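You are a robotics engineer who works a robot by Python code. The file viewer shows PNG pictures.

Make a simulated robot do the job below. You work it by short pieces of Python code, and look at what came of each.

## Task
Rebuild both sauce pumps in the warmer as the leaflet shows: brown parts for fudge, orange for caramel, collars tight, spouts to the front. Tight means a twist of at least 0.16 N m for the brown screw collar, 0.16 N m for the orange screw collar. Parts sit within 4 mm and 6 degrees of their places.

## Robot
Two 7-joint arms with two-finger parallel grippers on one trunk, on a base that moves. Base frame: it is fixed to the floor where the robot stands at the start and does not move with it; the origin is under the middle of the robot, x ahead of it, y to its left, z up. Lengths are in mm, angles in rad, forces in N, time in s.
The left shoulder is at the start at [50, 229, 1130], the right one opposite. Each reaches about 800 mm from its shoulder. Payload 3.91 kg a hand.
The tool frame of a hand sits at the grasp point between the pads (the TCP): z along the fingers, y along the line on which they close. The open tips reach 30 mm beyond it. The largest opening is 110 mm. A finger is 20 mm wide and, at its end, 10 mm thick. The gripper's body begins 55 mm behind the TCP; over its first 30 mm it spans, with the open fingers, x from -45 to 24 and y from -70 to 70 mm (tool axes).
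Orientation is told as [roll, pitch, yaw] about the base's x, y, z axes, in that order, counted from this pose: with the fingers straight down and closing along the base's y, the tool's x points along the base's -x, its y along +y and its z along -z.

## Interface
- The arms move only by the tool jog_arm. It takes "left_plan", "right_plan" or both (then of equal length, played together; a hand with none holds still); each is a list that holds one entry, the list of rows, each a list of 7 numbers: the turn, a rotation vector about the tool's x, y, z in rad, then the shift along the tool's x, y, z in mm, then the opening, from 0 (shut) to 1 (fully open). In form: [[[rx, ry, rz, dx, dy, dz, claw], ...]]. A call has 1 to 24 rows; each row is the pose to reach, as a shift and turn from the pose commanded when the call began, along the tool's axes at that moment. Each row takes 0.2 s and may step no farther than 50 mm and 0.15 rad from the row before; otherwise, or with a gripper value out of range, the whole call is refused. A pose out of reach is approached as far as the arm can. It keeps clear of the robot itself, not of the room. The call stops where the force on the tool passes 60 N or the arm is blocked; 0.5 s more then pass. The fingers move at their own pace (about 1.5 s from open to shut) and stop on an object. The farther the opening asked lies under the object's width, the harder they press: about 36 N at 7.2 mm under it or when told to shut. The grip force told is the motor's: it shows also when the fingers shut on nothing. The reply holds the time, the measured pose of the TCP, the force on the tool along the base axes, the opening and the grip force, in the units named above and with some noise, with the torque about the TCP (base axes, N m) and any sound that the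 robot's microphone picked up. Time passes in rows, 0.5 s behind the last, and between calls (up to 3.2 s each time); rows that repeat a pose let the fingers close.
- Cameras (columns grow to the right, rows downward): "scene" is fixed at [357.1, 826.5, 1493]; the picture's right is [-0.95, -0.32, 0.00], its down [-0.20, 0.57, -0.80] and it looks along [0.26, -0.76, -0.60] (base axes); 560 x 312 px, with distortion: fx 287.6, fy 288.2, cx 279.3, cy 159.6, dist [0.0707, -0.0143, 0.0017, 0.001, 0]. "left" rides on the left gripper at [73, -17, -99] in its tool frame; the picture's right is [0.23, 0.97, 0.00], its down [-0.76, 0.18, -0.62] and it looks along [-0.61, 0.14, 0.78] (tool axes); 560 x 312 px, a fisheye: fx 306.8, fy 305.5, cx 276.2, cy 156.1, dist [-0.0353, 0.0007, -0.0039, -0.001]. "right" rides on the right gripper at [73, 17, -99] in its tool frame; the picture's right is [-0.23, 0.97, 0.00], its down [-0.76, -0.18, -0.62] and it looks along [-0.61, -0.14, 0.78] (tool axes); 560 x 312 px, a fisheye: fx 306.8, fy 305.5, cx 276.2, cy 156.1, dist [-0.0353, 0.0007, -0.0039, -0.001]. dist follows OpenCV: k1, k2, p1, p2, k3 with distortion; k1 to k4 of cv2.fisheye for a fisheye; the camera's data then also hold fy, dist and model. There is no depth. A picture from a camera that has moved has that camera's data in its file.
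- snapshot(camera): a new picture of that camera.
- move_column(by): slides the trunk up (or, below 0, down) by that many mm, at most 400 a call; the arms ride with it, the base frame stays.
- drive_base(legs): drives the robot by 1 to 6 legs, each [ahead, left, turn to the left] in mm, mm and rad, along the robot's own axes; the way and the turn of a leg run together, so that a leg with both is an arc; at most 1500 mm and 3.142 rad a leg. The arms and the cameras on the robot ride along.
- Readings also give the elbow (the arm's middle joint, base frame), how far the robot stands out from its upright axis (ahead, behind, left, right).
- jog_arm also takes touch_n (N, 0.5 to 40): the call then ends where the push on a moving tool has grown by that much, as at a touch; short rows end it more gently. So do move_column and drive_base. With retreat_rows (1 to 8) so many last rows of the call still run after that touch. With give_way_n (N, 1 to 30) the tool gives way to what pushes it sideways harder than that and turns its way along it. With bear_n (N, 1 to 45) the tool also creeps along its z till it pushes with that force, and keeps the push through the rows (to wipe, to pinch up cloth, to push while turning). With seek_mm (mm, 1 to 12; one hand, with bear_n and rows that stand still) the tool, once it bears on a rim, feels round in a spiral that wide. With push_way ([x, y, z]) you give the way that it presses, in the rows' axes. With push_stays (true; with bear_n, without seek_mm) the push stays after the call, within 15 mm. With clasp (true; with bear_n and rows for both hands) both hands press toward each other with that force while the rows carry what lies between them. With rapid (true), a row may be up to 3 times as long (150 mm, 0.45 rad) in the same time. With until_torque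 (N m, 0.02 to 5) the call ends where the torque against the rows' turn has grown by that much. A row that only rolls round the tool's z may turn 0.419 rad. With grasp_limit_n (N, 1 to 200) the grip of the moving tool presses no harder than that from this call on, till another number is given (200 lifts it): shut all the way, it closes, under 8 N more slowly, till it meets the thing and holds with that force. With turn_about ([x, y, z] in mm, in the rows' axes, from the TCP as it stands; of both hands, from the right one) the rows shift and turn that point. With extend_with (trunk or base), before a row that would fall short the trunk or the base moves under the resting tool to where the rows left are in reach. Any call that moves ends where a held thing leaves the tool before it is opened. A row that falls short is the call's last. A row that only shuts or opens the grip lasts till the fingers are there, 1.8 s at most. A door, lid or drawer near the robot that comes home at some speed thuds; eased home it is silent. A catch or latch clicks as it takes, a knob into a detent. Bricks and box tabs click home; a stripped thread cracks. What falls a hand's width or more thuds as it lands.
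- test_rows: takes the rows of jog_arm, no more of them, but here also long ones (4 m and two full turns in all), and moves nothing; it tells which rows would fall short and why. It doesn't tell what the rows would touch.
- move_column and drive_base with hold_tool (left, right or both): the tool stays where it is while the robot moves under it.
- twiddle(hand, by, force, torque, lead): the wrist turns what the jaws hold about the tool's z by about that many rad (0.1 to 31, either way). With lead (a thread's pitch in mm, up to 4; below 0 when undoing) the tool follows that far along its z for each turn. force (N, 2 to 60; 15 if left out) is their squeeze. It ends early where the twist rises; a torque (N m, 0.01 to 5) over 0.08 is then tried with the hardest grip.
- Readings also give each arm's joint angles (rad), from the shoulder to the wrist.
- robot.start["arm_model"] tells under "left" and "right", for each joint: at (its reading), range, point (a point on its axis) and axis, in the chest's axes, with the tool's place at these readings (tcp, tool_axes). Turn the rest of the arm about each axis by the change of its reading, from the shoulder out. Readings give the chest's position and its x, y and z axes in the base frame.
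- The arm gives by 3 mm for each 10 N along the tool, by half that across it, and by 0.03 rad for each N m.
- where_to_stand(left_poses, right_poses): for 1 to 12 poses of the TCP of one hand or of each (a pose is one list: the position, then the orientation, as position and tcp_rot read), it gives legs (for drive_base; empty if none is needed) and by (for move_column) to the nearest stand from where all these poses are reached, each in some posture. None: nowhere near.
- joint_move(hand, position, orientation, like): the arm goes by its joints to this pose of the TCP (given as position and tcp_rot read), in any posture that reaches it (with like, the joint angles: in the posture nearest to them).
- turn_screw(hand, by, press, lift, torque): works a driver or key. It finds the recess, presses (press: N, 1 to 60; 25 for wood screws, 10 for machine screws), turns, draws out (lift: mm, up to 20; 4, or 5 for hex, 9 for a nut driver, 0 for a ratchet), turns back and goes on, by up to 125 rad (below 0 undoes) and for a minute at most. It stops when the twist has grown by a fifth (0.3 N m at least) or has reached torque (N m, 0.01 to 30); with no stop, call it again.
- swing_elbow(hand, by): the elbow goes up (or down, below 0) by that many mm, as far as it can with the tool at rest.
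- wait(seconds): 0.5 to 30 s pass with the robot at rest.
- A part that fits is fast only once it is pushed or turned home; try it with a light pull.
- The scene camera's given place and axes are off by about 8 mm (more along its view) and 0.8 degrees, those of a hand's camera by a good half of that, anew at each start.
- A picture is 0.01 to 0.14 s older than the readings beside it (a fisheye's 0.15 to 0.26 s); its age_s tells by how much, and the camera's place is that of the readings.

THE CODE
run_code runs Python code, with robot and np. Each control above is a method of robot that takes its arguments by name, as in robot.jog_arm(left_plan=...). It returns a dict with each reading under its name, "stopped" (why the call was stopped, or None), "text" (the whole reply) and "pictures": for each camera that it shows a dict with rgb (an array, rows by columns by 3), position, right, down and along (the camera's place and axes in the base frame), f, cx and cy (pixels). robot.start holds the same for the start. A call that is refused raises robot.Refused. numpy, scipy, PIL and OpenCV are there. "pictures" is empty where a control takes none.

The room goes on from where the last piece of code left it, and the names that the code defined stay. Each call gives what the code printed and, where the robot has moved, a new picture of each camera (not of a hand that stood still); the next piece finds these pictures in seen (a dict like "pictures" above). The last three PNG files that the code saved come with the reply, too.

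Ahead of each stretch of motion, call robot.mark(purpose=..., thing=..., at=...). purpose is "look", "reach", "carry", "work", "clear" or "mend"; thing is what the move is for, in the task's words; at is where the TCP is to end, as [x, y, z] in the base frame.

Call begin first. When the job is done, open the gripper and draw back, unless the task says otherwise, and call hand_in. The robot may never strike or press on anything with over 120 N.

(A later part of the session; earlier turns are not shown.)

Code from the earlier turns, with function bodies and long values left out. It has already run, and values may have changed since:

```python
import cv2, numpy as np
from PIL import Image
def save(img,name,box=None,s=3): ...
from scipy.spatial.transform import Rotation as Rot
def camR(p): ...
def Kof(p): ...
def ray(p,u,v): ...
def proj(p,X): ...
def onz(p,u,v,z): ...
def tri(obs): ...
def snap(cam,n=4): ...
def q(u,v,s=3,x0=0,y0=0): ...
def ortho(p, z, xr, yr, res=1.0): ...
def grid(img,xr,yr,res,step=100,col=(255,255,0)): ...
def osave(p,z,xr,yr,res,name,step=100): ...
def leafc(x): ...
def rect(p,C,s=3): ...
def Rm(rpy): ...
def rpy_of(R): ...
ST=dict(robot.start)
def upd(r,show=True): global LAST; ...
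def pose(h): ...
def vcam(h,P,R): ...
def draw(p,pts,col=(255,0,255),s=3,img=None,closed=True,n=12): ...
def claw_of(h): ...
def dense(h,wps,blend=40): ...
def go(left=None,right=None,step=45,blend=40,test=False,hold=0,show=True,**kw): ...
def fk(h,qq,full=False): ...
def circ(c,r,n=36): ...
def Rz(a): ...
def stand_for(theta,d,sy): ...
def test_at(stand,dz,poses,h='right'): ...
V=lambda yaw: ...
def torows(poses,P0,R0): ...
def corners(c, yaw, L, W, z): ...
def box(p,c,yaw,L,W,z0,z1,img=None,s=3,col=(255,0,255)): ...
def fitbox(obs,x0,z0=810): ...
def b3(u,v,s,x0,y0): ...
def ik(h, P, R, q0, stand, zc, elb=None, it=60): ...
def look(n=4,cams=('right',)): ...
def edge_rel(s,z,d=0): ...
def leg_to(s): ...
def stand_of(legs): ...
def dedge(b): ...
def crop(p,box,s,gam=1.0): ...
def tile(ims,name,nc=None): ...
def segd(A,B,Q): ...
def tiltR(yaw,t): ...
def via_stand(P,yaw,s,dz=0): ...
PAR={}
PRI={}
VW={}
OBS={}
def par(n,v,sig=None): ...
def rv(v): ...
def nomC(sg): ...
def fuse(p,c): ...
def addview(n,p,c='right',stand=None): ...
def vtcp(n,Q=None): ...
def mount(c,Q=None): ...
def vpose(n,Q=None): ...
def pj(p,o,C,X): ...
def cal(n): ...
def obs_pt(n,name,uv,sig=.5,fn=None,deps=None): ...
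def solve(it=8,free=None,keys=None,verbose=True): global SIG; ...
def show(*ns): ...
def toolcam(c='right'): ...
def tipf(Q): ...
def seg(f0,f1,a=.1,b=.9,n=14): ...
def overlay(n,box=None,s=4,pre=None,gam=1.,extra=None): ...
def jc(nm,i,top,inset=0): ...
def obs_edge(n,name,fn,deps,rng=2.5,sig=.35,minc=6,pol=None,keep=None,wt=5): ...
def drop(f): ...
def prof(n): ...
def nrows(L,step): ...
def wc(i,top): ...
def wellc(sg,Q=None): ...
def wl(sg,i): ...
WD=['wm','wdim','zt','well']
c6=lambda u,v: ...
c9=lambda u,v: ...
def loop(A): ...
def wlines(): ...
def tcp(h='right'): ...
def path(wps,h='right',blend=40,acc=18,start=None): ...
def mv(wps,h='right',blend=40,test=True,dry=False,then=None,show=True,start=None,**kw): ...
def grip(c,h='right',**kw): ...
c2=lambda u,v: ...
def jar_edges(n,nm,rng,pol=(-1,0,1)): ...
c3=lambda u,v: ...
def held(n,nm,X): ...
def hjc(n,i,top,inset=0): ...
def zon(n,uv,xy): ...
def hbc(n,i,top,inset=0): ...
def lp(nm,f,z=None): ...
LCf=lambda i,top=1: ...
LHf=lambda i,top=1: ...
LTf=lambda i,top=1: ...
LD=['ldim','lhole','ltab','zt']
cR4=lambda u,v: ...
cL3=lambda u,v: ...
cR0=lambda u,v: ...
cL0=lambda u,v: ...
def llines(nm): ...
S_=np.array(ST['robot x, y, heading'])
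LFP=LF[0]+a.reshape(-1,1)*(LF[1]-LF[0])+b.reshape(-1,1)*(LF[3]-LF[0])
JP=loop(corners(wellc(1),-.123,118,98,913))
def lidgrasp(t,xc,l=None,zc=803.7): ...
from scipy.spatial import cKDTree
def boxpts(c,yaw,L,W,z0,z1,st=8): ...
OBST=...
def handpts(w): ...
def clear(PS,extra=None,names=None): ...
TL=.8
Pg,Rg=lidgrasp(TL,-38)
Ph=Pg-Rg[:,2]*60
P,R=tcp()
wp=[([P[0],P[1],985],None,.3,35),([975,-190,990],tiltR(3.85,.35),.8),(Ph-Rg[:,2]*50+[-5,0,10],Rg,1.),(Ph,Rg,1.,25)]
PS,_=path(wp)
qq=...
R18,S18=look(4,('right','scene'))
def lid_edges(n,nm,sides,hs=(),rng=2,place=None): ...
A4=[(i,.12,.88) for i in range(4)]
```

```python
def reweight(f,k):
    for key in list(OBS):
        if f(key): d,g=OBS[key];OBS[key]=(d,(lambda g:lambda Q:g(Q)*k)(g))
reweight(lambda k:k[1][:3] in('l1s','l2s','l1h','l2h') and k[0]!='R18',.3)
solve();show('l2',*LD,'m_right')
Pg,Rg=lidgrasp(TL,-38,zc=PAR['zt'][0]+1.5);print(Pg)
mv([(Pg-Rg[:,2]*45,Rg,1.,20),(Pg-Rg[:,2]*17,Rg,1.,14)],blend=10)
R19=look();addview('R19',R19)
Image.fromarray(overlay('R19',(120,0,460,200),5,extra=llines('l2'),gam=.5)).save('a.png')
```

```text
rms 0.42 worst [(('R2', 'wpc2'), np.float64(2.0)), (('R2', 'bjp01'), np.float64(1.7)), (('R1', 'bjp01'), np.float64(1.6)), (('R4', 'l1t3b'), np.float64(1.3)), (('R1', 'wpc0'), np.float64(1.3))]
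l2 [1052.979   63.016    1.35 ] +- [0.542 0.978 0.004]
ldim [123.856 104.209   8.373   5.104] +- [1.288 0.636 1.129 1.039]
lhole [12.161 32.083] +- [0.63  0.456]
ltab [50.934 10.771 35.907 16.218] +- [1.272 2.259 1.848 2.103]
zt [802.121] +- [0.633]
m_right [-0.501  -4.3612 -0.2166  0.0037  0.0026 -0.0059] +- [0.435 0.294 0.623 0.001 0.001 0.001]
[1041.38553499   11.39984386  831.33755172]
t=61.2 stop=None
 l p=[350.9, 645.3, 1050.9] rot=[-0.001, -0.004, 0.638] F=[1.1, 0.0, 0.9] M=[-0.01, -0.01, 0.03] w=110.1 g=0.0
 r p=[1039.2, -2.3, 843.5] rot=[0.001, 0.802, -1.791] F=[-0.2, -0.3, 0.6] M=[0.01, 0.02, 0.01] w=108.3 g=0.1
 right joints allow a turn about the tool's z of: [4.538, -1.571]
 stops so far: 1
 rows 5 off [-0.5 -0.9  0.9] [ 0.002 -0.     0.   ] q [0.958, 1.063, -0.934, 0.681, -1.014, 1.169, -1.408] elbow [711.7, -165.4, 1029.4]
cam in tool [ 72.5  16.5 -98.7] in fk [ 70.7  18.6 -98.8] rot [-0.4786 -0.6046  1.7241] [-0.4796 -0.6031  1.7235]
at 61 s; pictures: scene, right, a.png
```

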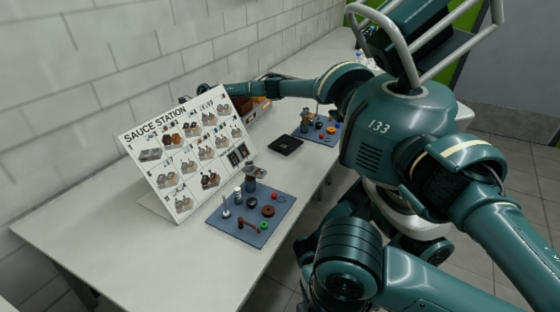

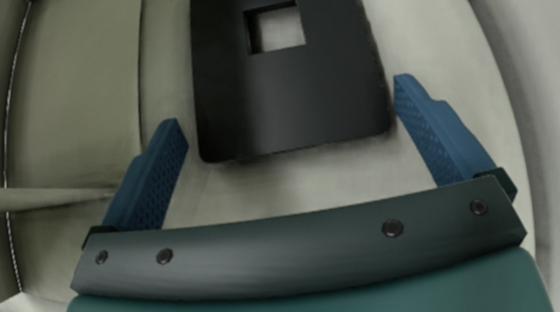

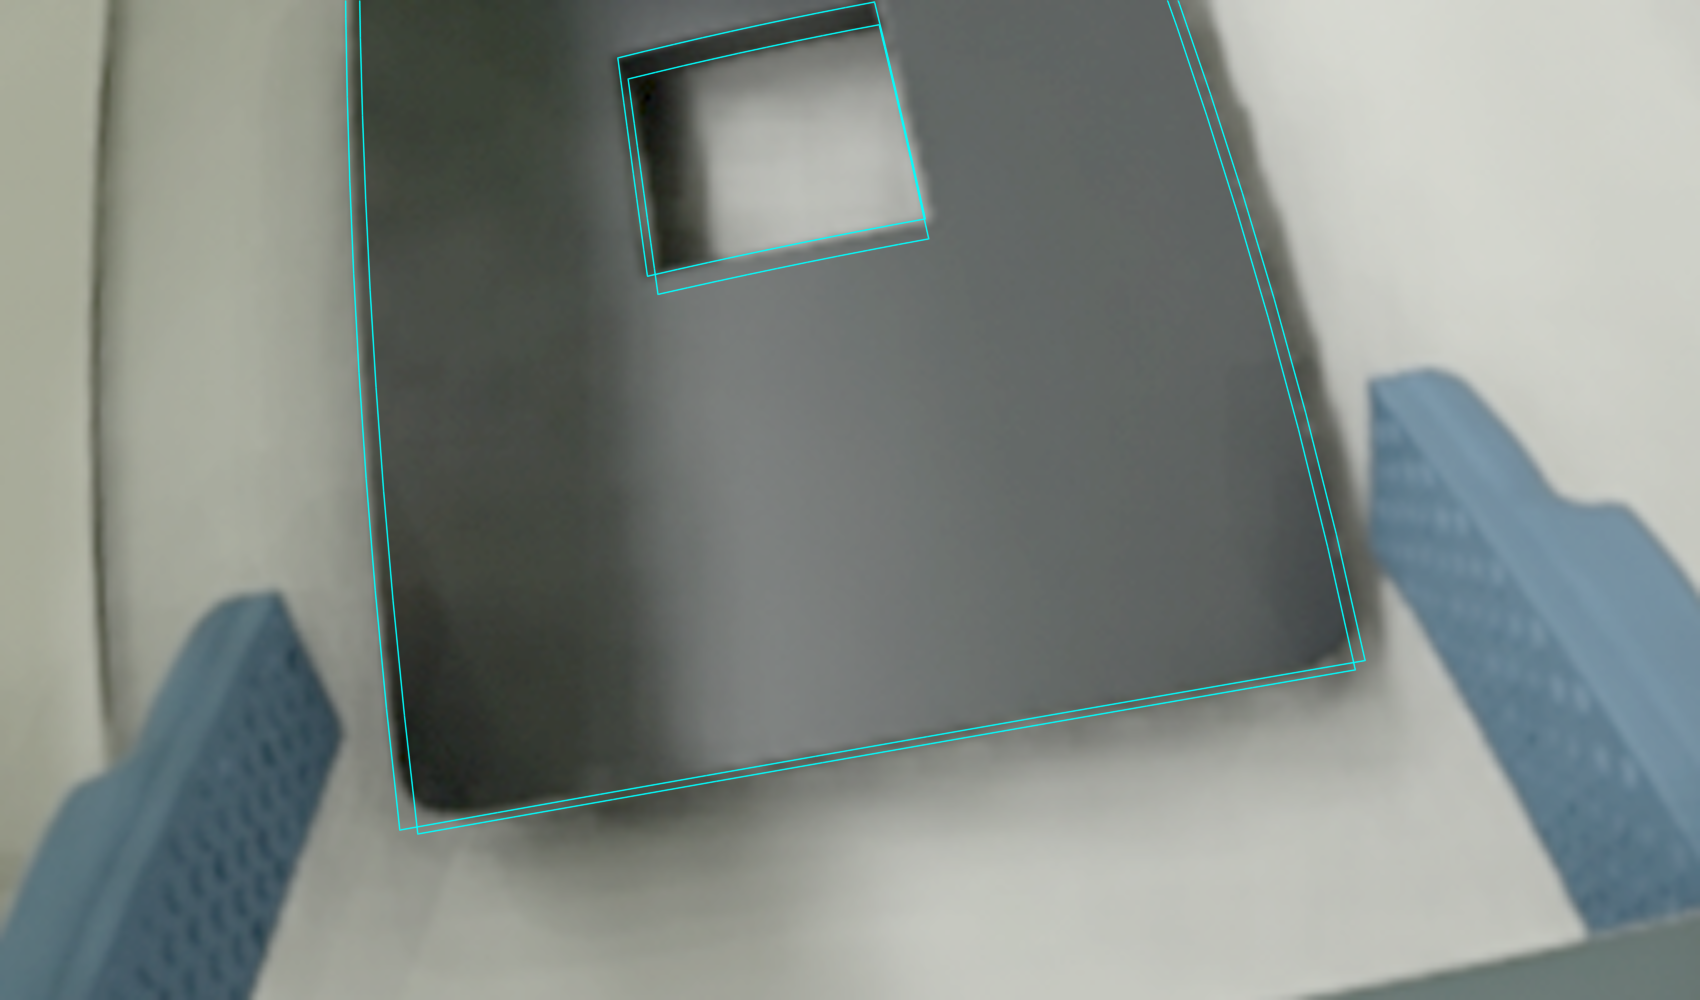

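```python
Pg,Rg=lidgrasp(TL,-38,zc=PAR['zt'][0]+1.2)
r=mv([(Pg,Rg,1.,6)],touch_n=4)
P,R=tcp();print('lowest corner z',(P+R@[-9.5,0,30]).round(1))
if (P+R@[-9.5,0,30])[2]<805.2:
    R20=look();grip(0.);print(LAST['text'].split('\n')[-3:])
    R21=look();tile([crop(R20,(120,0,460,200),2,.5),crop(R21,(120,0,460,200),2,.5)],'a.png')
```

```text
t=62.4 stop=None
 l p=[350.9, 645.3, 1050.9] rot=[-0.001, -0.004, 0.638] F=[-0.7, -0.9, -0.1] M=[0.02, -0.01, 0.01] w=110.1 g=0.0
 r p=[1042.5, 10.7, 831.1] rot=[0.002, 0.803, -1.791] F=[0.1, 0.4, -0.1] M=[0.0, -0.01, -0.02] w=108.3 g=0.0
 right joints allow a turn about the tool's z of: [4.538, -1.571]
 stops so far: 1
 rows 4 off [ 0.7 -0.5 -0.1] [ 0.001 -0.001 -0.001] q [0.974, 1.004, -0.941, 0.609, -1.028, 1.162, -1.435] elbow [722.0, -154.3, 1023.8]
lowest corner z [1045.4   25.5  803.3]
cam in tool [ 72.8  18.2 -97.4] in fk [ 72.4  18.9 -98. ] rot [-0.4809 -0.6065  1.7227] [-0.4784 -0.603   1.7218]
t=63.3 stop=None
 l p=[350.8, 645.2, 1050.9] rot=[-0.001, -0.004, 0.638] F=[0.7, -0.4, -0.1] M=[0.0, 0.02, -0.01] w=110.1 g=0.0
 r p=[1042.4, 10.7, 831.2] rot=[0.0, 0.803, -1.791] F=[-0.4, -0.6, 0.2] M=[0.01, 0.03, -0.04] w=102.9 g=35.4
 right joints allow a turn about the tool's z of: [4.538, -1.571]
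 stops so far: 1
['chest position: [267.7, 115.2, 1116.4]', 'chest axes: [[0.8055, 0.5926, 0.0], [-0.5926, 0.8055, 0.0], [0.0, 0.0, 1.0]]', 'stops so far: 1']
cam in tool [ 72.8  18.  -97.3] in fk [ 71.9  19.2 -98.3] rot [-0.482  -0.6051  1.7231] [-0.4791 -0.6034  1.7233]
at 63 s; pictures: scene, right, a.png
```

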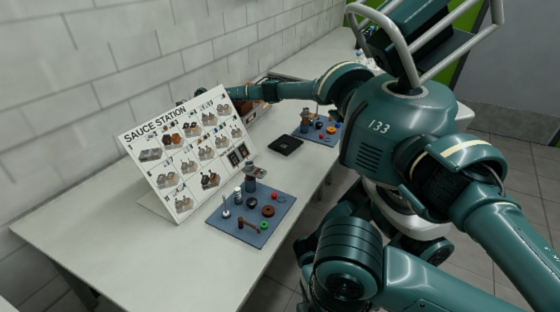

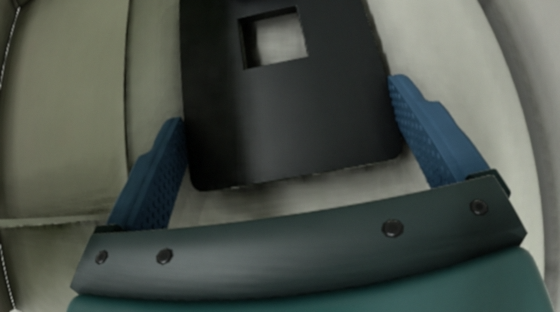

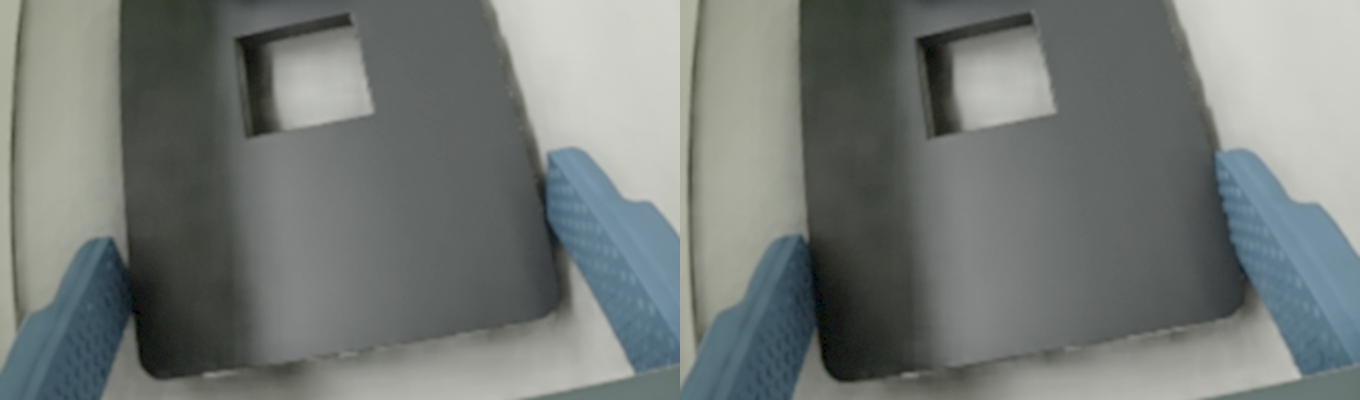

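```python
addview('R21',R21);P21,R21r=tcp()
robot.mark(purpose='carry',thing='lid for the fudge jar',at=[870,-224,940])
mv([(P21+[-2,-8,20],Rg,None,12),(P21+[-10,-45,65],Rg,None,25)],blend=15)
R22=look();addview('R22',R22)
tile([crop(R21,(120,0,460,200),2,.5),crop(R22,(120,0,460,200),2,.5)],'a.png')
```

```text
t=65.0 stop=None
 l p=[351.0, 645.2, 1050.9] rot=[-0.001, -0.004, 0.638] F=[-0.1, -0.1, -1.5] M=[-0.03, 0.0, 0.0] w=110.1 g=0.1
 r p=[1032.2, -33.3, 897.0] rot=[0.002, 0.796, -1.79] F=[0.0, 0.8, -0.6] M=[-0.07, 0.05, 0.0] w=102.9 g=36.0
 right joints allow a turn about the tool's z of: [4.363, -1.571]
 stops so far: 1
 rows 7 off [-0.4  1.2  1.2] [-0.004 -0.     0.   ] q [1.033, 1.203, -1.004, 0.799, -0.97, 1.222, -1.344] elbow [705.9, -200.4, 1055.8]
cam in tool [ 72.5  16.2 -98. ] in fk [ 71.3  17.7 -98.3] rot [-0.4786 -0.6031  1.7253] [-0.4802 -0.6032  1.725 ]
at 65 s; pictures: scene, right, a.png
```

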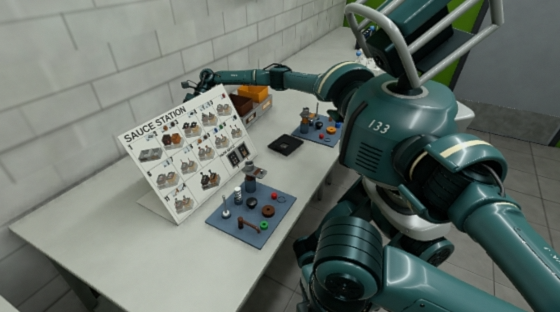

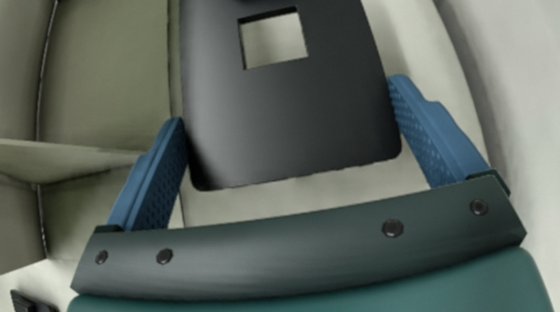

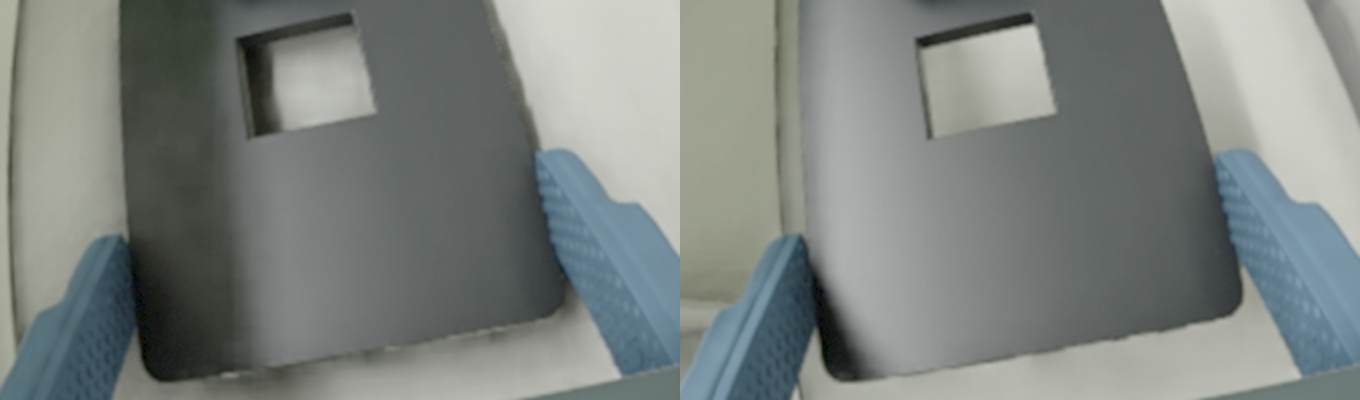

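```python
# held lid: pose in the tool frame
def heldT(n,nm,R0_):
    def place(f):
        def g(Q):
            P,R=vtcp(n,Q);h=Q[nm];return P+(h[:3]+np.array(f(Q),float)@(rv(h[3:])@R0_).T)@R.T
        return g
    return place
Pv,Rv=vtcp('R21');l2=PAR['l2'];RL0=Rv.T@Rz(l2[2]);t0=Rv.T@(np.r_[l2[:2],PAR['zt'][0]+PAR['ldim'][2]]-Pv)
par('hl2',[*t0,0,0,0],[2,2,2,.02,.004,.02]);PRI['ldim']=(np.array([124,104,9,5.]),np.array([2,.5,2,2]))
for rng in(3,1.5):
    lid_edges('R22','hl2',[(0,.12,.88),(1,.3,.6),(3,.3,.7)],A4,rng,place=heldT('R22','hl2',RL0));solve(free=['hl2','ldim','lhole'],verbose=False)
show('hl2','ldim','lhole');print(t0)
h=PAR['hl2'];RLt=rv(h[3:])@RL0;tLt=h[:3].copy()
print('lid on table as held',(Pv+Rv@tLt).round(1),Rot.from_matrix(Rv@RLt).as_euler('xyz').round(3))
def tcp_for(c,Robj,t,Rt): R=Robj@Rt.T;return np.array(c,float)-R@t,R
JF=np.array([925.0,-230.5]);JY=-.124
Rw=Rv@RLt;lev=Rz(-Rot.from_matrix(Rw).as_euler('xyz')[2])@Rw   # as it lay on the table
ztop=(Pv+Rv@tLt)[2]
W=lambda c,yaw:tcp_for(c,Rz(yaw)@lev,tLt,RLt)
wp=[(*W([1030,-80,965],1.15),None,40),(*W([945,-215,968],.15),None,40),(*W([*JF,ztop+111+16],JY),None,20)]
lidpts=boxpts([0,0],0,124,104,-9,0)@RLt.T+tLt
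PS,_=path(wp);CL=[(P,R,.94) for P,R,c in PS];clear(CL,lidpts);mv(wp+[W([*JF,ztop+105],JY)],dry=True);print([w[0].round() for w in wp])
Image.fromarray(overlay('R22',(150,0,430,200),4,gam=.5)).save('a.png')
```

```text
hl2 [22.068 -0.118 50.064  0.018 -0.001  0.01 ] +- [0.28  0.172 0.323 0.009 0.004 0.007]
ldim [123.434 103.991   8.754   6.232] +- [0.356 0.239 0.331 0.468]
lhole [12.092 32.448] +- [0.239 0.22 ]
[22.15938662 -0.80564901 52.3654689 ]
lid on table as held [1053.3   61.2  812. ] [2.000e-02 1.000e-03 1.356e+00]
19 {'leaf': (73, 6), 'jarF': (16, 18), 'jarC': (39, 18), 'warmer': (62, 18)}
20 rows (each 1): every row is in reach
[array([1009., -127.,  984.]), array([ 894., -222.,  987.]), array([ 874., -224.,  958.])]
at 65 s; pictures: scene, a.png
```

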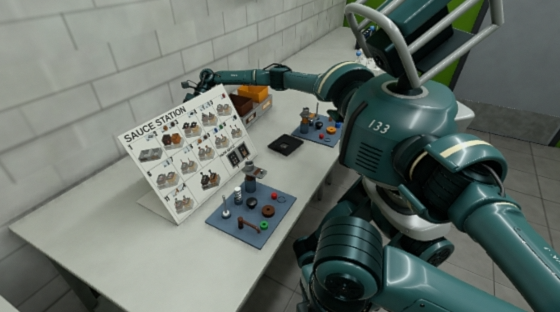

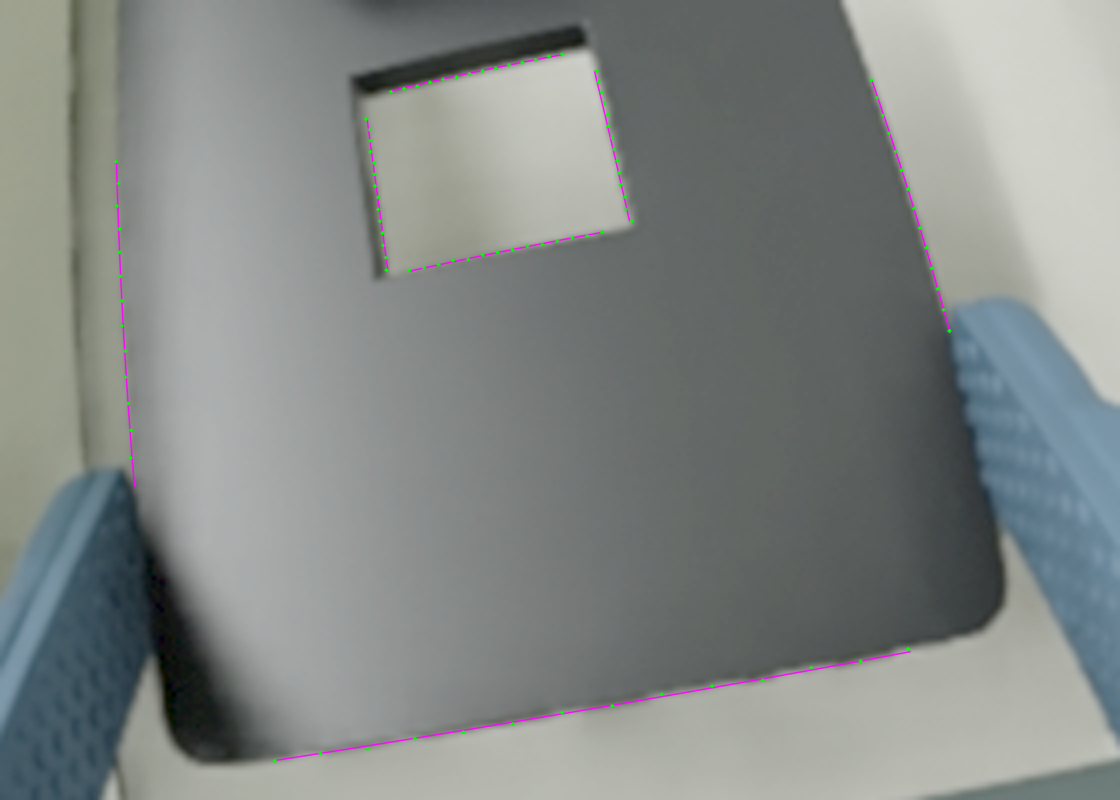

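```python
mv(wp)
R23,S23=look(4,('right','scene'));addview('R23',R23)
par('bj3',[*JF,JY,817.2],[1.5,1.5,.01,1])
jl=lambda nm:[loop([jc(nm,i,1,ins)(PAR) for i in range(4)]) for ins in(0,3)]
Image.fromarray(overlay('R23',(60,0,560,230),3,gam=.6,extra=jl('bj3')+jl('oj3')+wlines())).save('a.png')
```

```text
t=69.1 stop=None
 l p=[350.9, 645.1, 1051.0] rot=[-0.001, -0.004, 0.638] F=[0.5, -0.3, -0.2] M=[-0.01, 0.02, 0.02] w=110.1 g=0.0
 r p=[875.3, -223.6, 956.0] rot=[0.0, 0.803, 3.013] F=[0.1, -0.5, -2.0] M=[0.02, 0.06, 0.04] w=102.9 g=36.0
 right joints allow a turn about the tool's z of: [5.934, -3.316]
 stops so far: 1
 rows 19 off [ 0.6 -0.1 -1.1] [-0.    -0.002  0.001] q [-0.152, 2.512, -1.063, 2.094, -0.504, -0.363, 0.086] elbow [597.0, -170.1, 1350.7]
cam in tool [ 73.8  17.9 -99.9] in fk [ 73.3  16.9 -97.9] rot [-0.4792 -0.6031  1.7211] [-0.4795 -0.6035  1.7202]
at 69 s; pictures: scene, right, a.png
```

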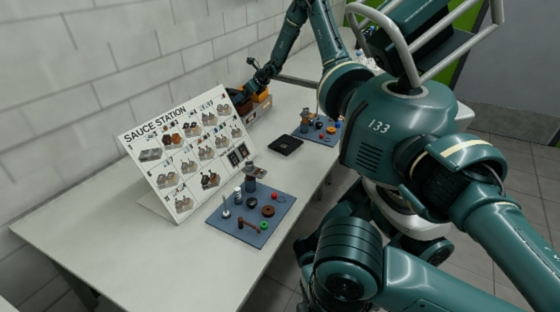

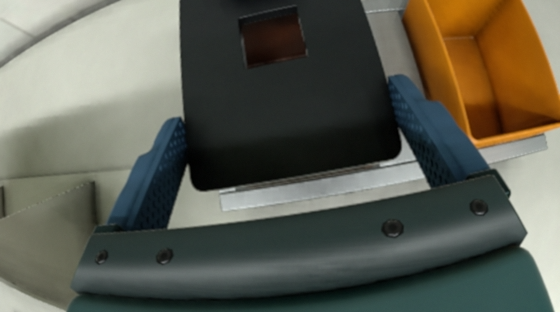

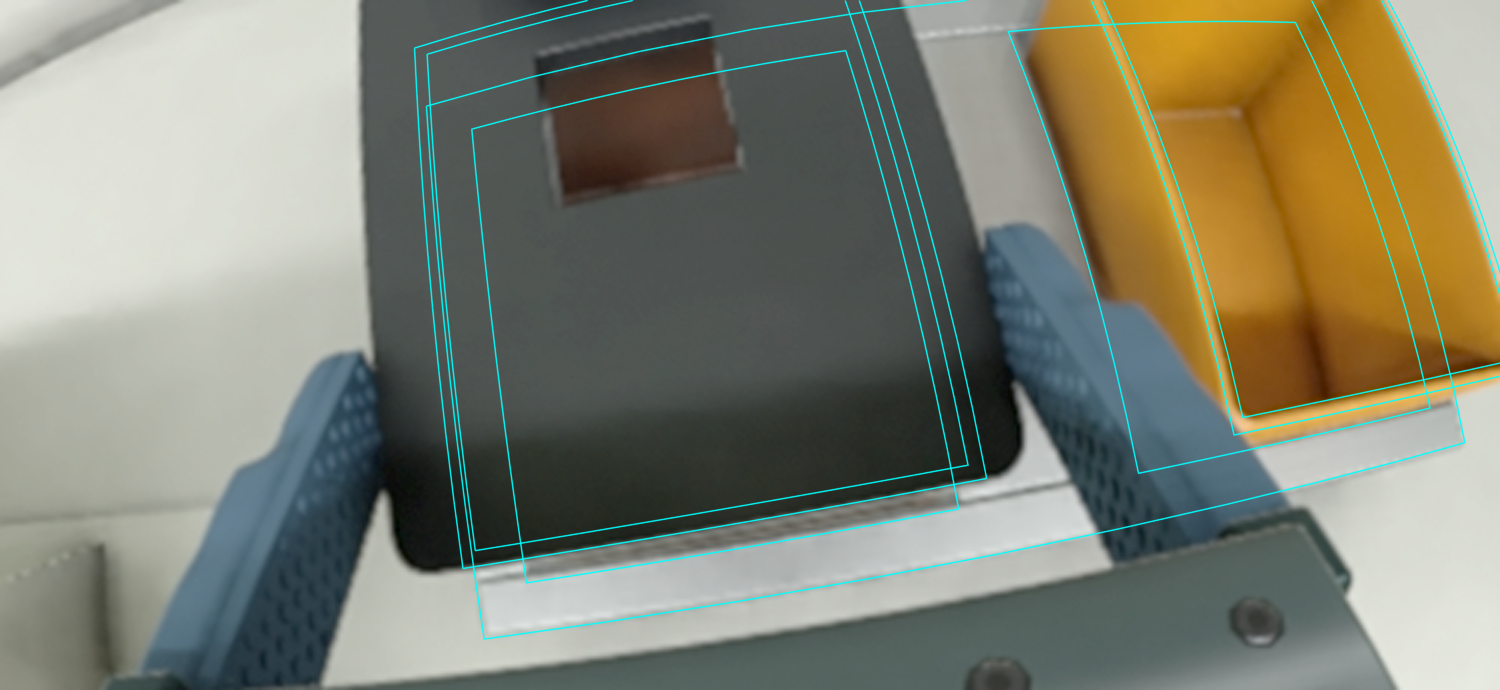

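```python
Pt,Rt=W([JF[0]+.3,JF[1],ztop+111],JY);print('unseated TCP',Pt)
r=mv([(Pt+[0,0,8],Rt,None,5),(Pt+[0,0,-7],Rt,None,3)],touch_n=3,blend=3)
print(tcp()[0]-Pt)
R24=look();addview('R24',R24)
Image.fromarray(overlay('R24',(60,0,560,230),3,gam=.6,extra=jl('bj3')+jl('oj3')+wlines())).save('a.png')
```

```text
unseated TCP [ 874.41369616 -223.96181536  942.03793933]
t=70.6 stop=stopped in row 5 (right hand): the force on the tool changed by as much as was asked; the commanded pose now lies on the row's line, as far along as the tool got
 l p=[350.7, 645.3, 1050.8] rot=[-0.001, -0.004, 0.638] F=[0.5, 0.1, 0.3] M=[0.01, -0.02, -0.01] w=110.1 g=0.1
 r p=[874.3, -224.0, 946.7] rot=[0.0, 0.803, 3.013] F=[-0.7, 0.5, 0.5] M=[-0.01, 0.06, -0.01] w=102.9 g=35.5
 right joints allow a turn about the tool's z of: [5.934, -3.316]
 stops so far: 1
 stopped in row 5 (right hand): the force on the tool changed by as much as was asked; the commanded pose now lies on the row's line, as far along as the tool got
[-0.65416812 -0.03954327  5.21377735]
cam in tool [ 73.2  18.4 -98.2] in fk [ 73.2  18.1 -96.6] rot [-0.4783 -0.6042  1.7227] [-0.48   -0.6036  1.7239]
at 71 s; pictures: scene, right, a.png
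```

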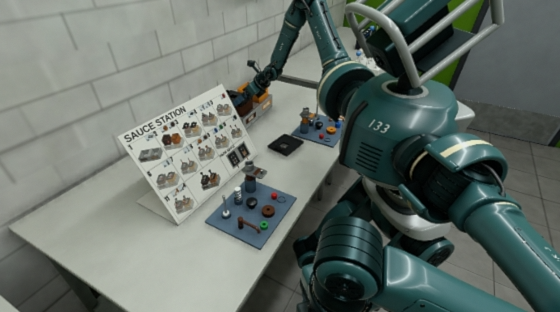

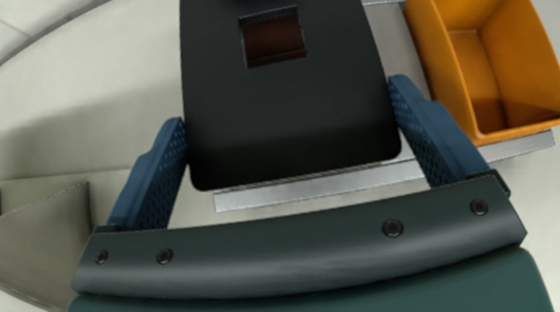

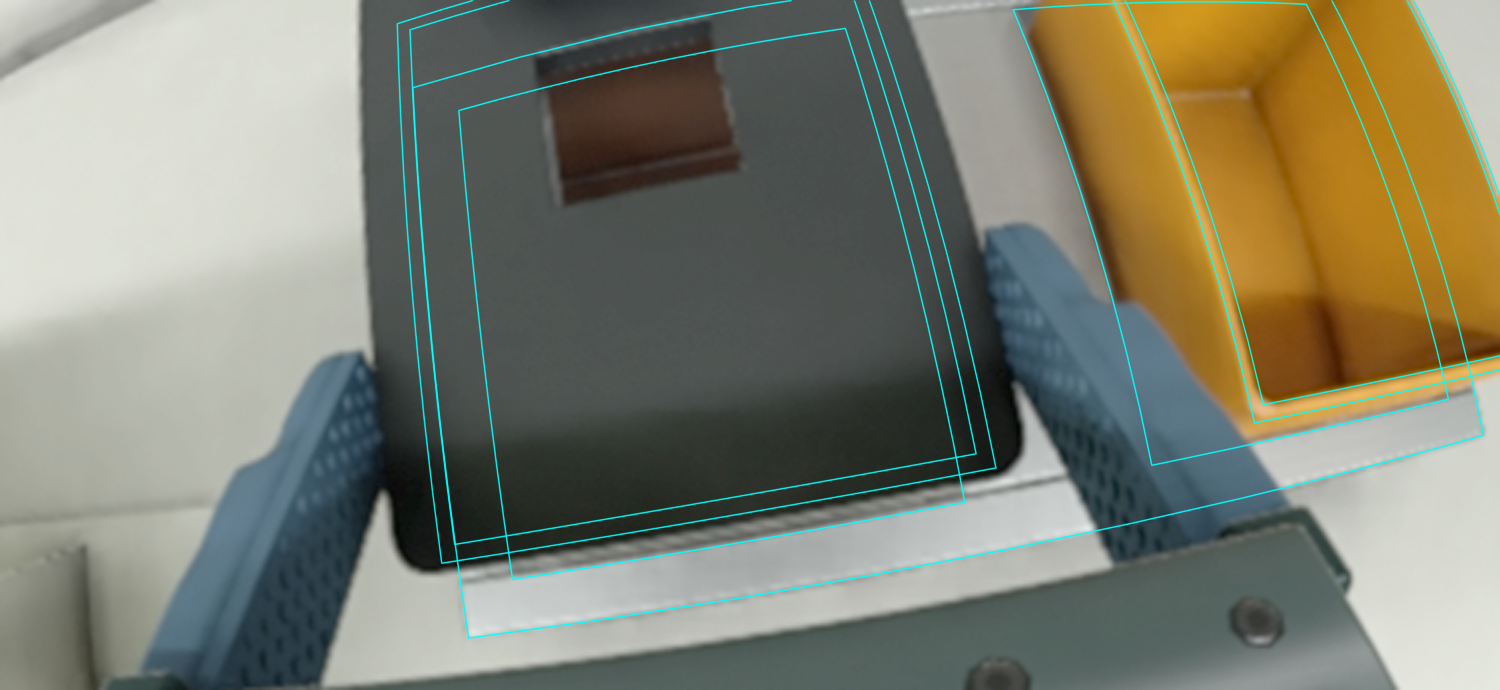

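```python
r=mv([(Pt+[0,0,-7],Rt,None,2.5)],touch_n=5)
print(tcp()[0]-Pt)
R25=look();addview('R25',R25)
tile([crop(R22,(150,0,430,200),3,.5),crop(R25,(150,0,430,200),3,.5)],'a.png')
```

```text
t=71.7 stop=stopped in row 3 (right hand): the force on the tool changed by as much as was asked; the commanded pose now lies on the row's line, as far along as the tool got
 l p=[350.7, 645.3, 1050.9] rot=[-0.001, -0.004, 0.638] F=[0.1, 0.1, -0.2] M=[-0.01, -0.01, 0.02] w=110.1 g=0.1
 r p=[874.2, -223.8, 946.7] rot=[0.001, 0.802, 3.006] F=[-0.7, 0.0, 0.9] M=[-0.01, 0.07, 0.01] w=102.9 g=35.3
 right joints allow a turn about the tool's z of: [5.934, -3.316]
 stops so far: 1
 stopped in row 3 (right hand): the force on the tool changed by as much as was asked; the commanded pose now lies on the row's line, as far along as the tool got
[-0.6647328   0.11612486  5.20672352]
cam in tool [ 73.3  18.4 -98. ] in fk [ 73.1  18.1 -96.6] rot [-0.4793 -0.605   1.7239] [-0.4799 -0.6043  1.7252]
at 72 s; pictures: scene, a.png
```

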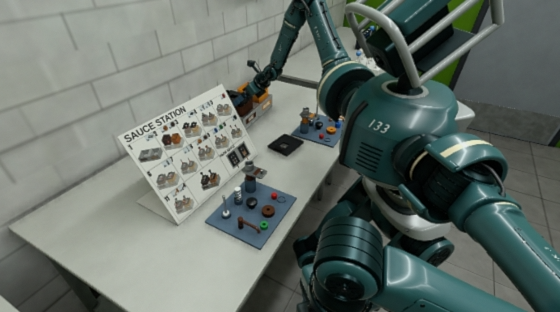

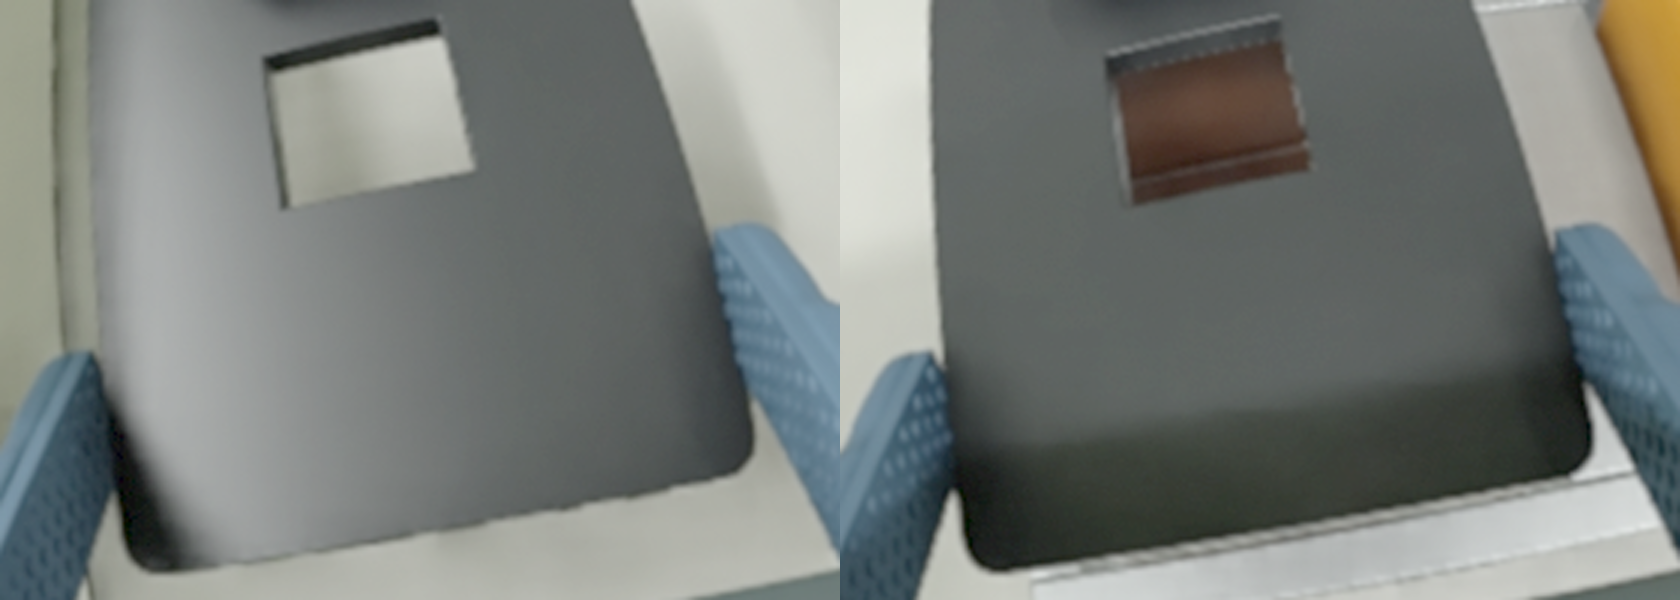

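```python
drop(lambda k:k==('c','zt'))
PRI['zt']=(np.array([799.]),np.array([3.]))
par('oj3',[*wellc(-1),JY,817.3],[3,3,.02,3]);par('jfl',[3.,3.],[4,.3])
def jf(nm,i): return lambda Q:corners(Q[nm],Q[nm][2],Q['jdim'][0]-2*Q['jfl'][1],Q['jdim'][1]-2*Q['jfl'][1],Q[nm][3]+Q['jfl'][0])[i]
for rng in(4,1.5):
  for n in('R23','R24'):
    obs_edge(n,'ojNi',seg(jc('oj3',0,1,3),jc('oj3',1,1,3)),['oj3','jdim'],rng,pol=1,minc=3)
    obs_edge(n,'ojN',seg(jc('oj3',0,1),jc('oj3',1,1),.1,.8),['oj3','jdim'],rng,pol=(-1,0,1),minc=3)
    obs_edge(n,'ojR',seg(jc('oj3',1,1),jc('oj3',2,1),.25,.8),['oj3','jdim'],rng,pol=(-1,0,1),minc=3)
    obs_edge(n,'ojLi',seg(jc('oj3',3,1,3),jc('oj3',0,1,3),.3,.9),['oj3','jdim'],rng,pol=1,minc=3)
    obs_edge(n,'woN',seg(wc(0,1),wc(1,1),.03,.42),WD,rng,pol=1 if 0 else None,minc=3)
    obs_edge(n,'wfN',seg(wl(1,0),wl(1,1),.05,.95),WD,rng,pol=1,minc=3)
  solve(free=['oj3','v_R23','v_R24','wm'],verbose=False)
show('oj3','wm','v_R23','v_R24');print(wellc(1),wellc(-1))
ex=[loop([jf(nm,i)(PAR) for i in range(4)]) for nm in('oj3','bj3')]+jl('bj3')
tile([overlay('R23',(200,0,560,210),5,gam=.6,extra=ex)],'a.png')
tile([crop(R23,(190,135,420,215),8,.6),crop(R25,(190,135,420,215),8,.6)],'b.png',1)
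```

```text
oj3 [ 904.263 -380.282   -0.129  816.44 ] +- [0.151 0.402 0.002 0.229]
wm [ 915.597 -304.955   -0.124] +- [0.092 0.058 0.001]
v_R23 [-0.5113  0.3157  0.2288 -0.0001  0.0009  0.0027] +- [0.132 0.386 0.374 0.001 0.001 0.001]
v_R24 [-0.5049 -0.1574 -0.8267  0.0009 -0.0003 -0.0015] +- [0.121 0.386 0.376 0.001 0.001 0.001]
[ 924.84040705 -230.712848  ] [ 906.35342674 -379.19696293]
at 72 s; pictures: a.png, b.png
```

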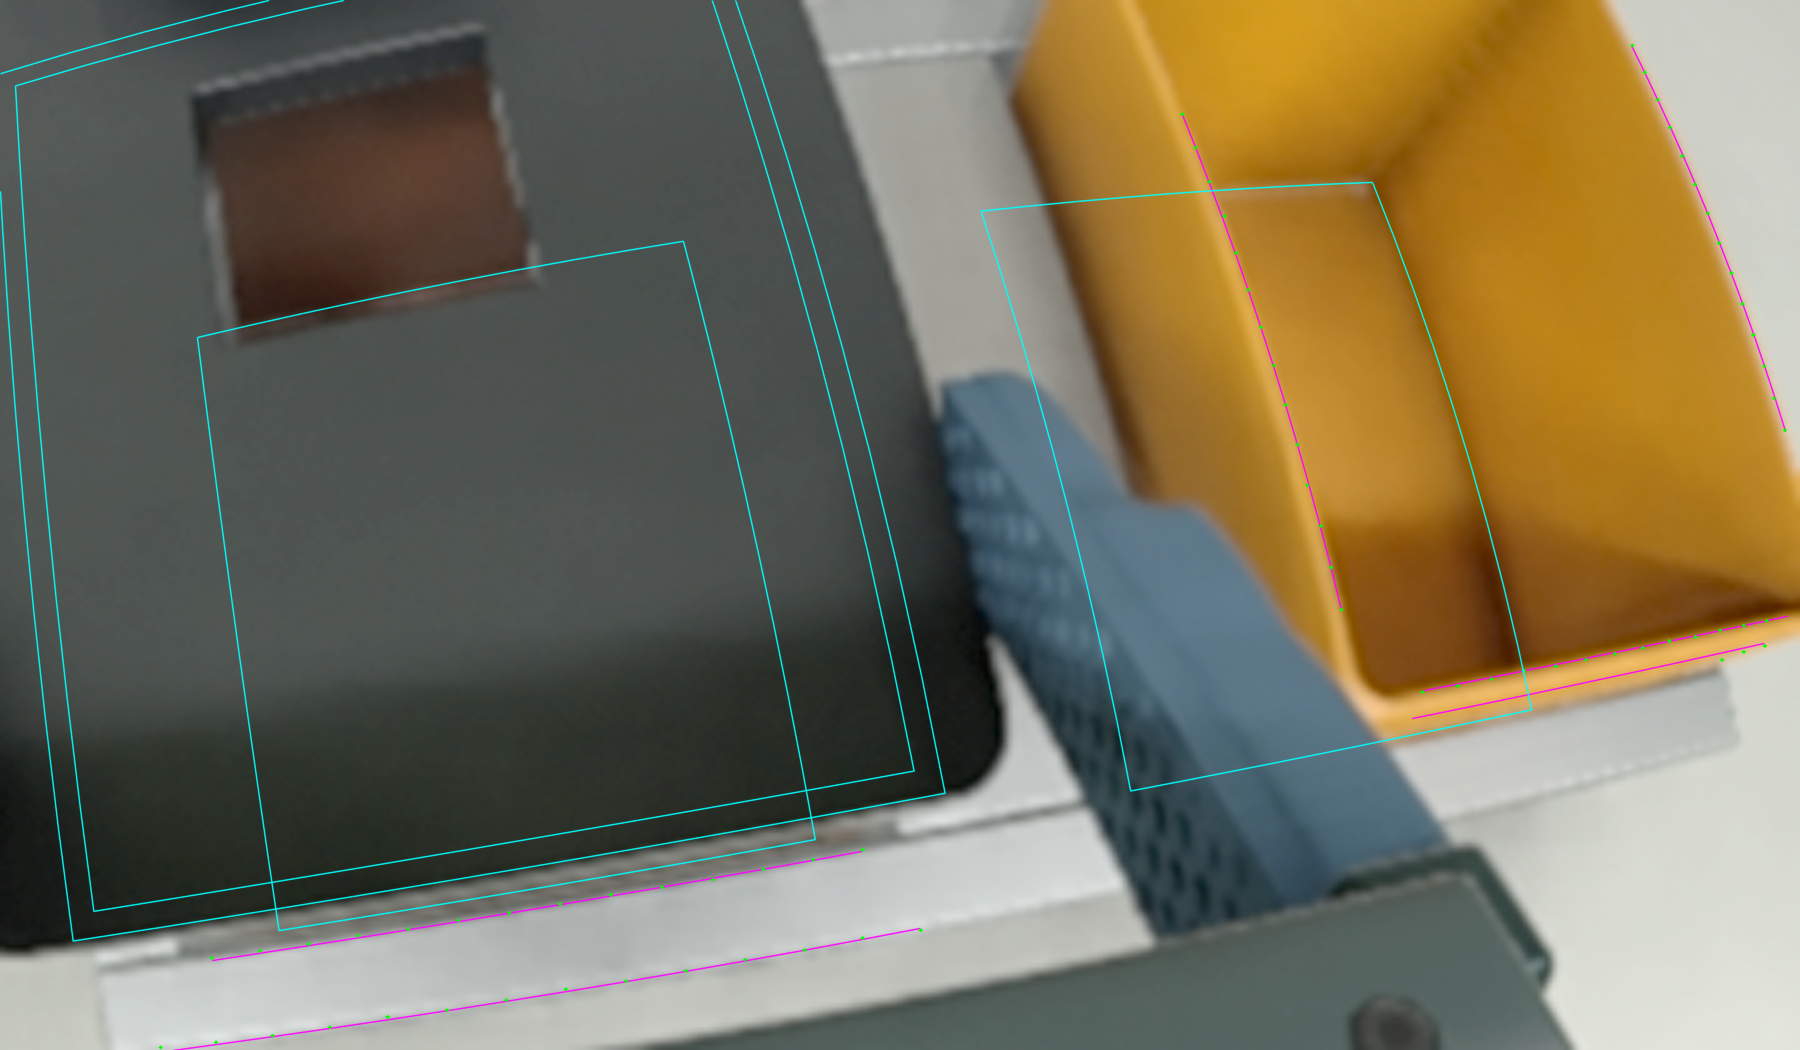

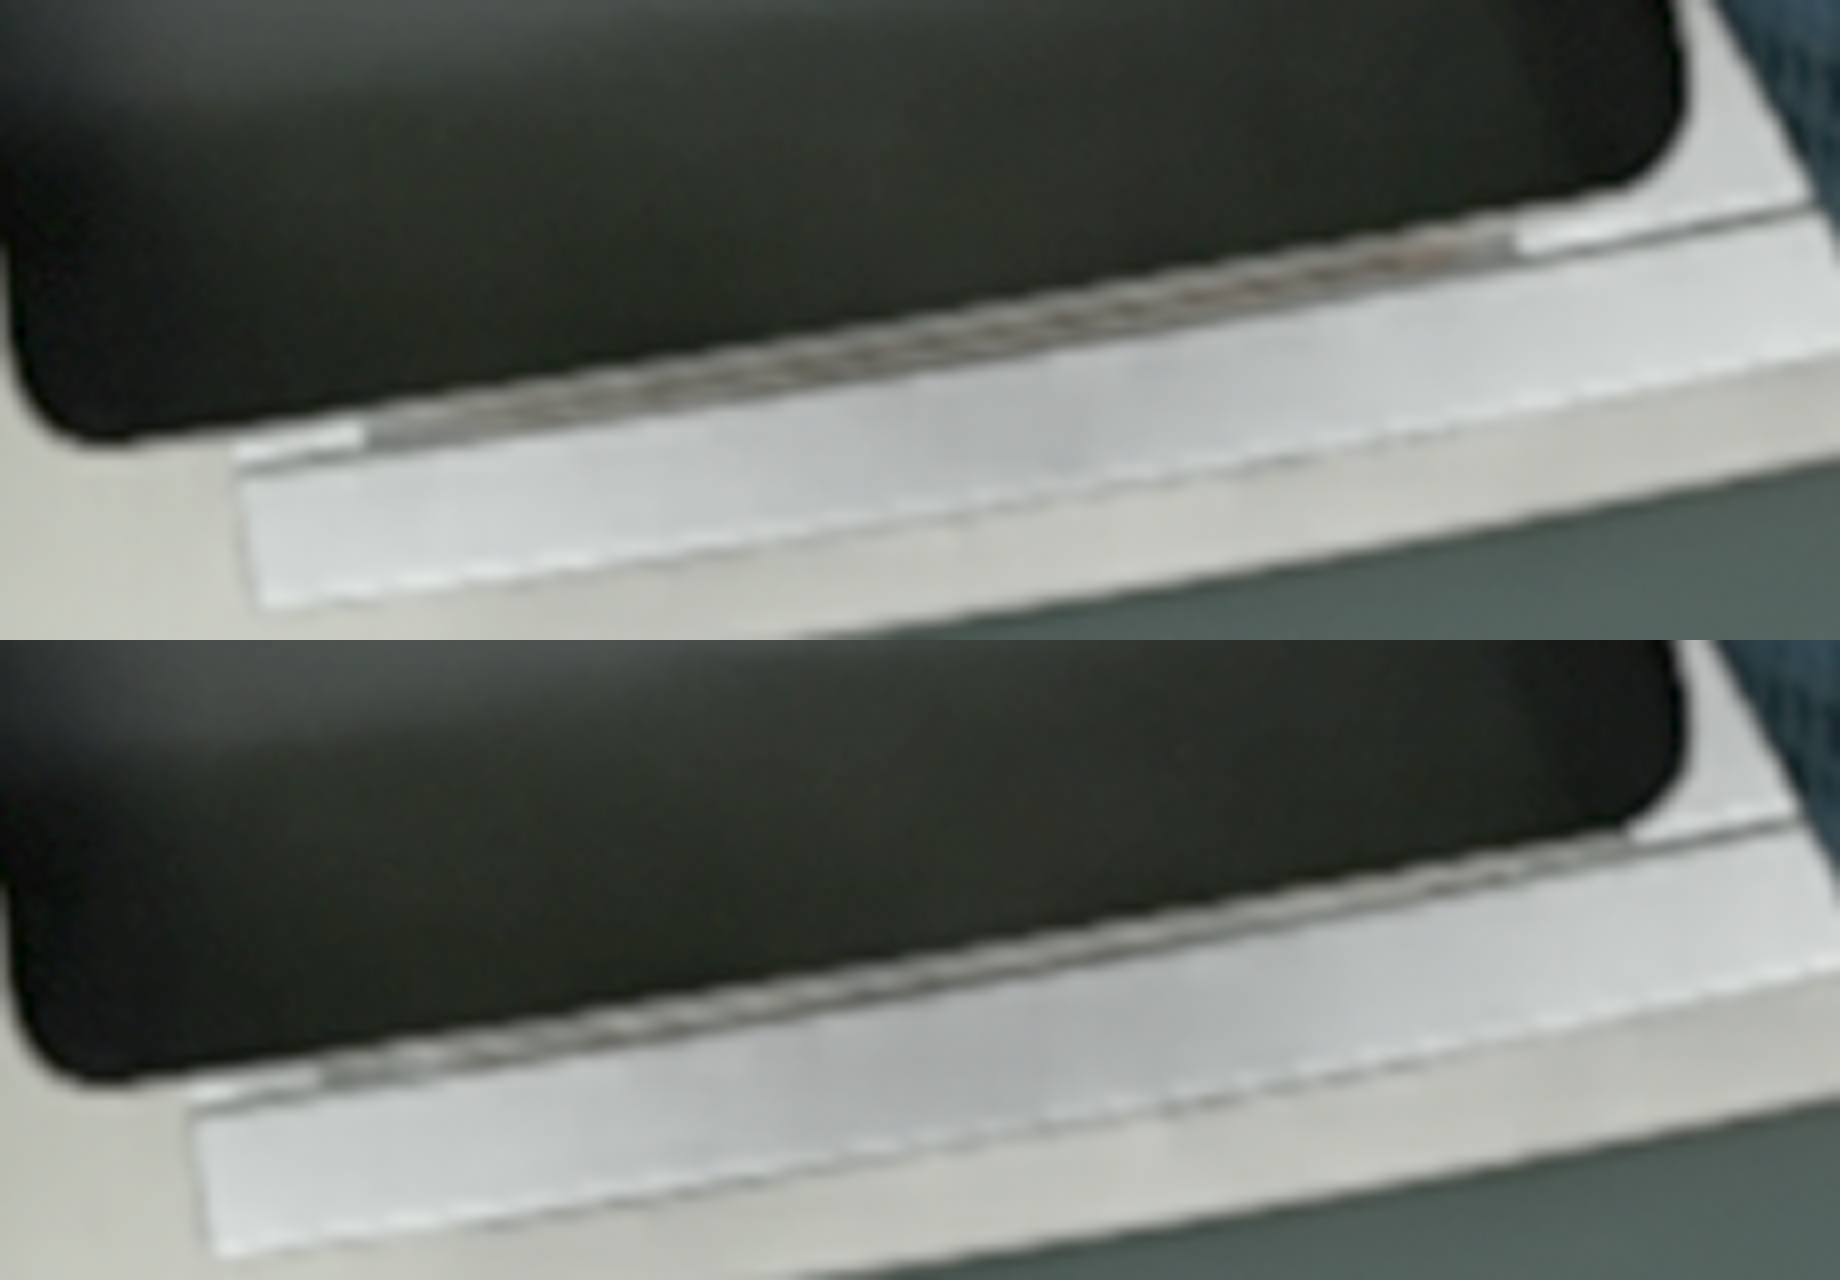

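```python
r=upd(robot.wait(seconds=1.0));print(r['text'])
```

```text
t=72.7 stop=None
 l p=[350.8, 645.3, 1050.9] rot=[-0.001, -0.004, 0.638] F=[0.2, -0.7, 1.0] M=[0.0, -0.01, 0.05] w=110.1 g=0.1
 r p=[874.3, -223.8, 946.7] rot=[0.001, 0.802, 3.006] F=[-1.1, 1.5, 0.4] M=[0.02, 0.09, -0.03] w=102.9 g=35.5
 stops so far: 1
time: 72.7
left_position: [350.8, 645.3, 1050.9]
left_tcp_rot: [-0.001, -0.004, 0.638]
left_wrist_force: [0.2, -0.7, 1.0]
left_mean force: [-0.03, -0.08, 0.1]
left_moment: [0.0, -0.01, 0.05]
left_gripper_width: 110.1
left_gripper_force: 0.1
left_joint angles: [1.876, 1.339, -1.508, 1.922, -1.377, 1.881, -2.522]
left_elbow: [67.3, 619.3, 1145.7]
right_position: [874.3, -223.8, 946.7]
right_tcp_rot: [0.001, 0.802, 3.006]
right_wrist_force: [-1.1, 1.5, 0.4]
right_mean force: [-0.27, 0.25, 0.15]
right_moment: [0.02, 0.09, -0.03]
right_gripper_width: 102.9
right_gripper_force: 35.5
right_joint angles: [-0.182, 2.492, -1.054, 2.094, -0.482, -0.393, 0.073]
right_elbow: [605.5, -171.9, 1347.2]
trunk travel left (down, up): [-336.0, 167.0]
robot x, y, heading: [268.9, 115.1, 0.635]
stands out: [427.0, 295.0, 588.0, 696.0]
chest position: [267.7, 115.2, 1116.9]
chest axes: [[0.8055, 0.5926, 0.0], [-0.5926, 0.8055, 0.0], [0.0, 0.0, 1.0]]
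stops so far: 1
at 73 s; pictures: scene
```

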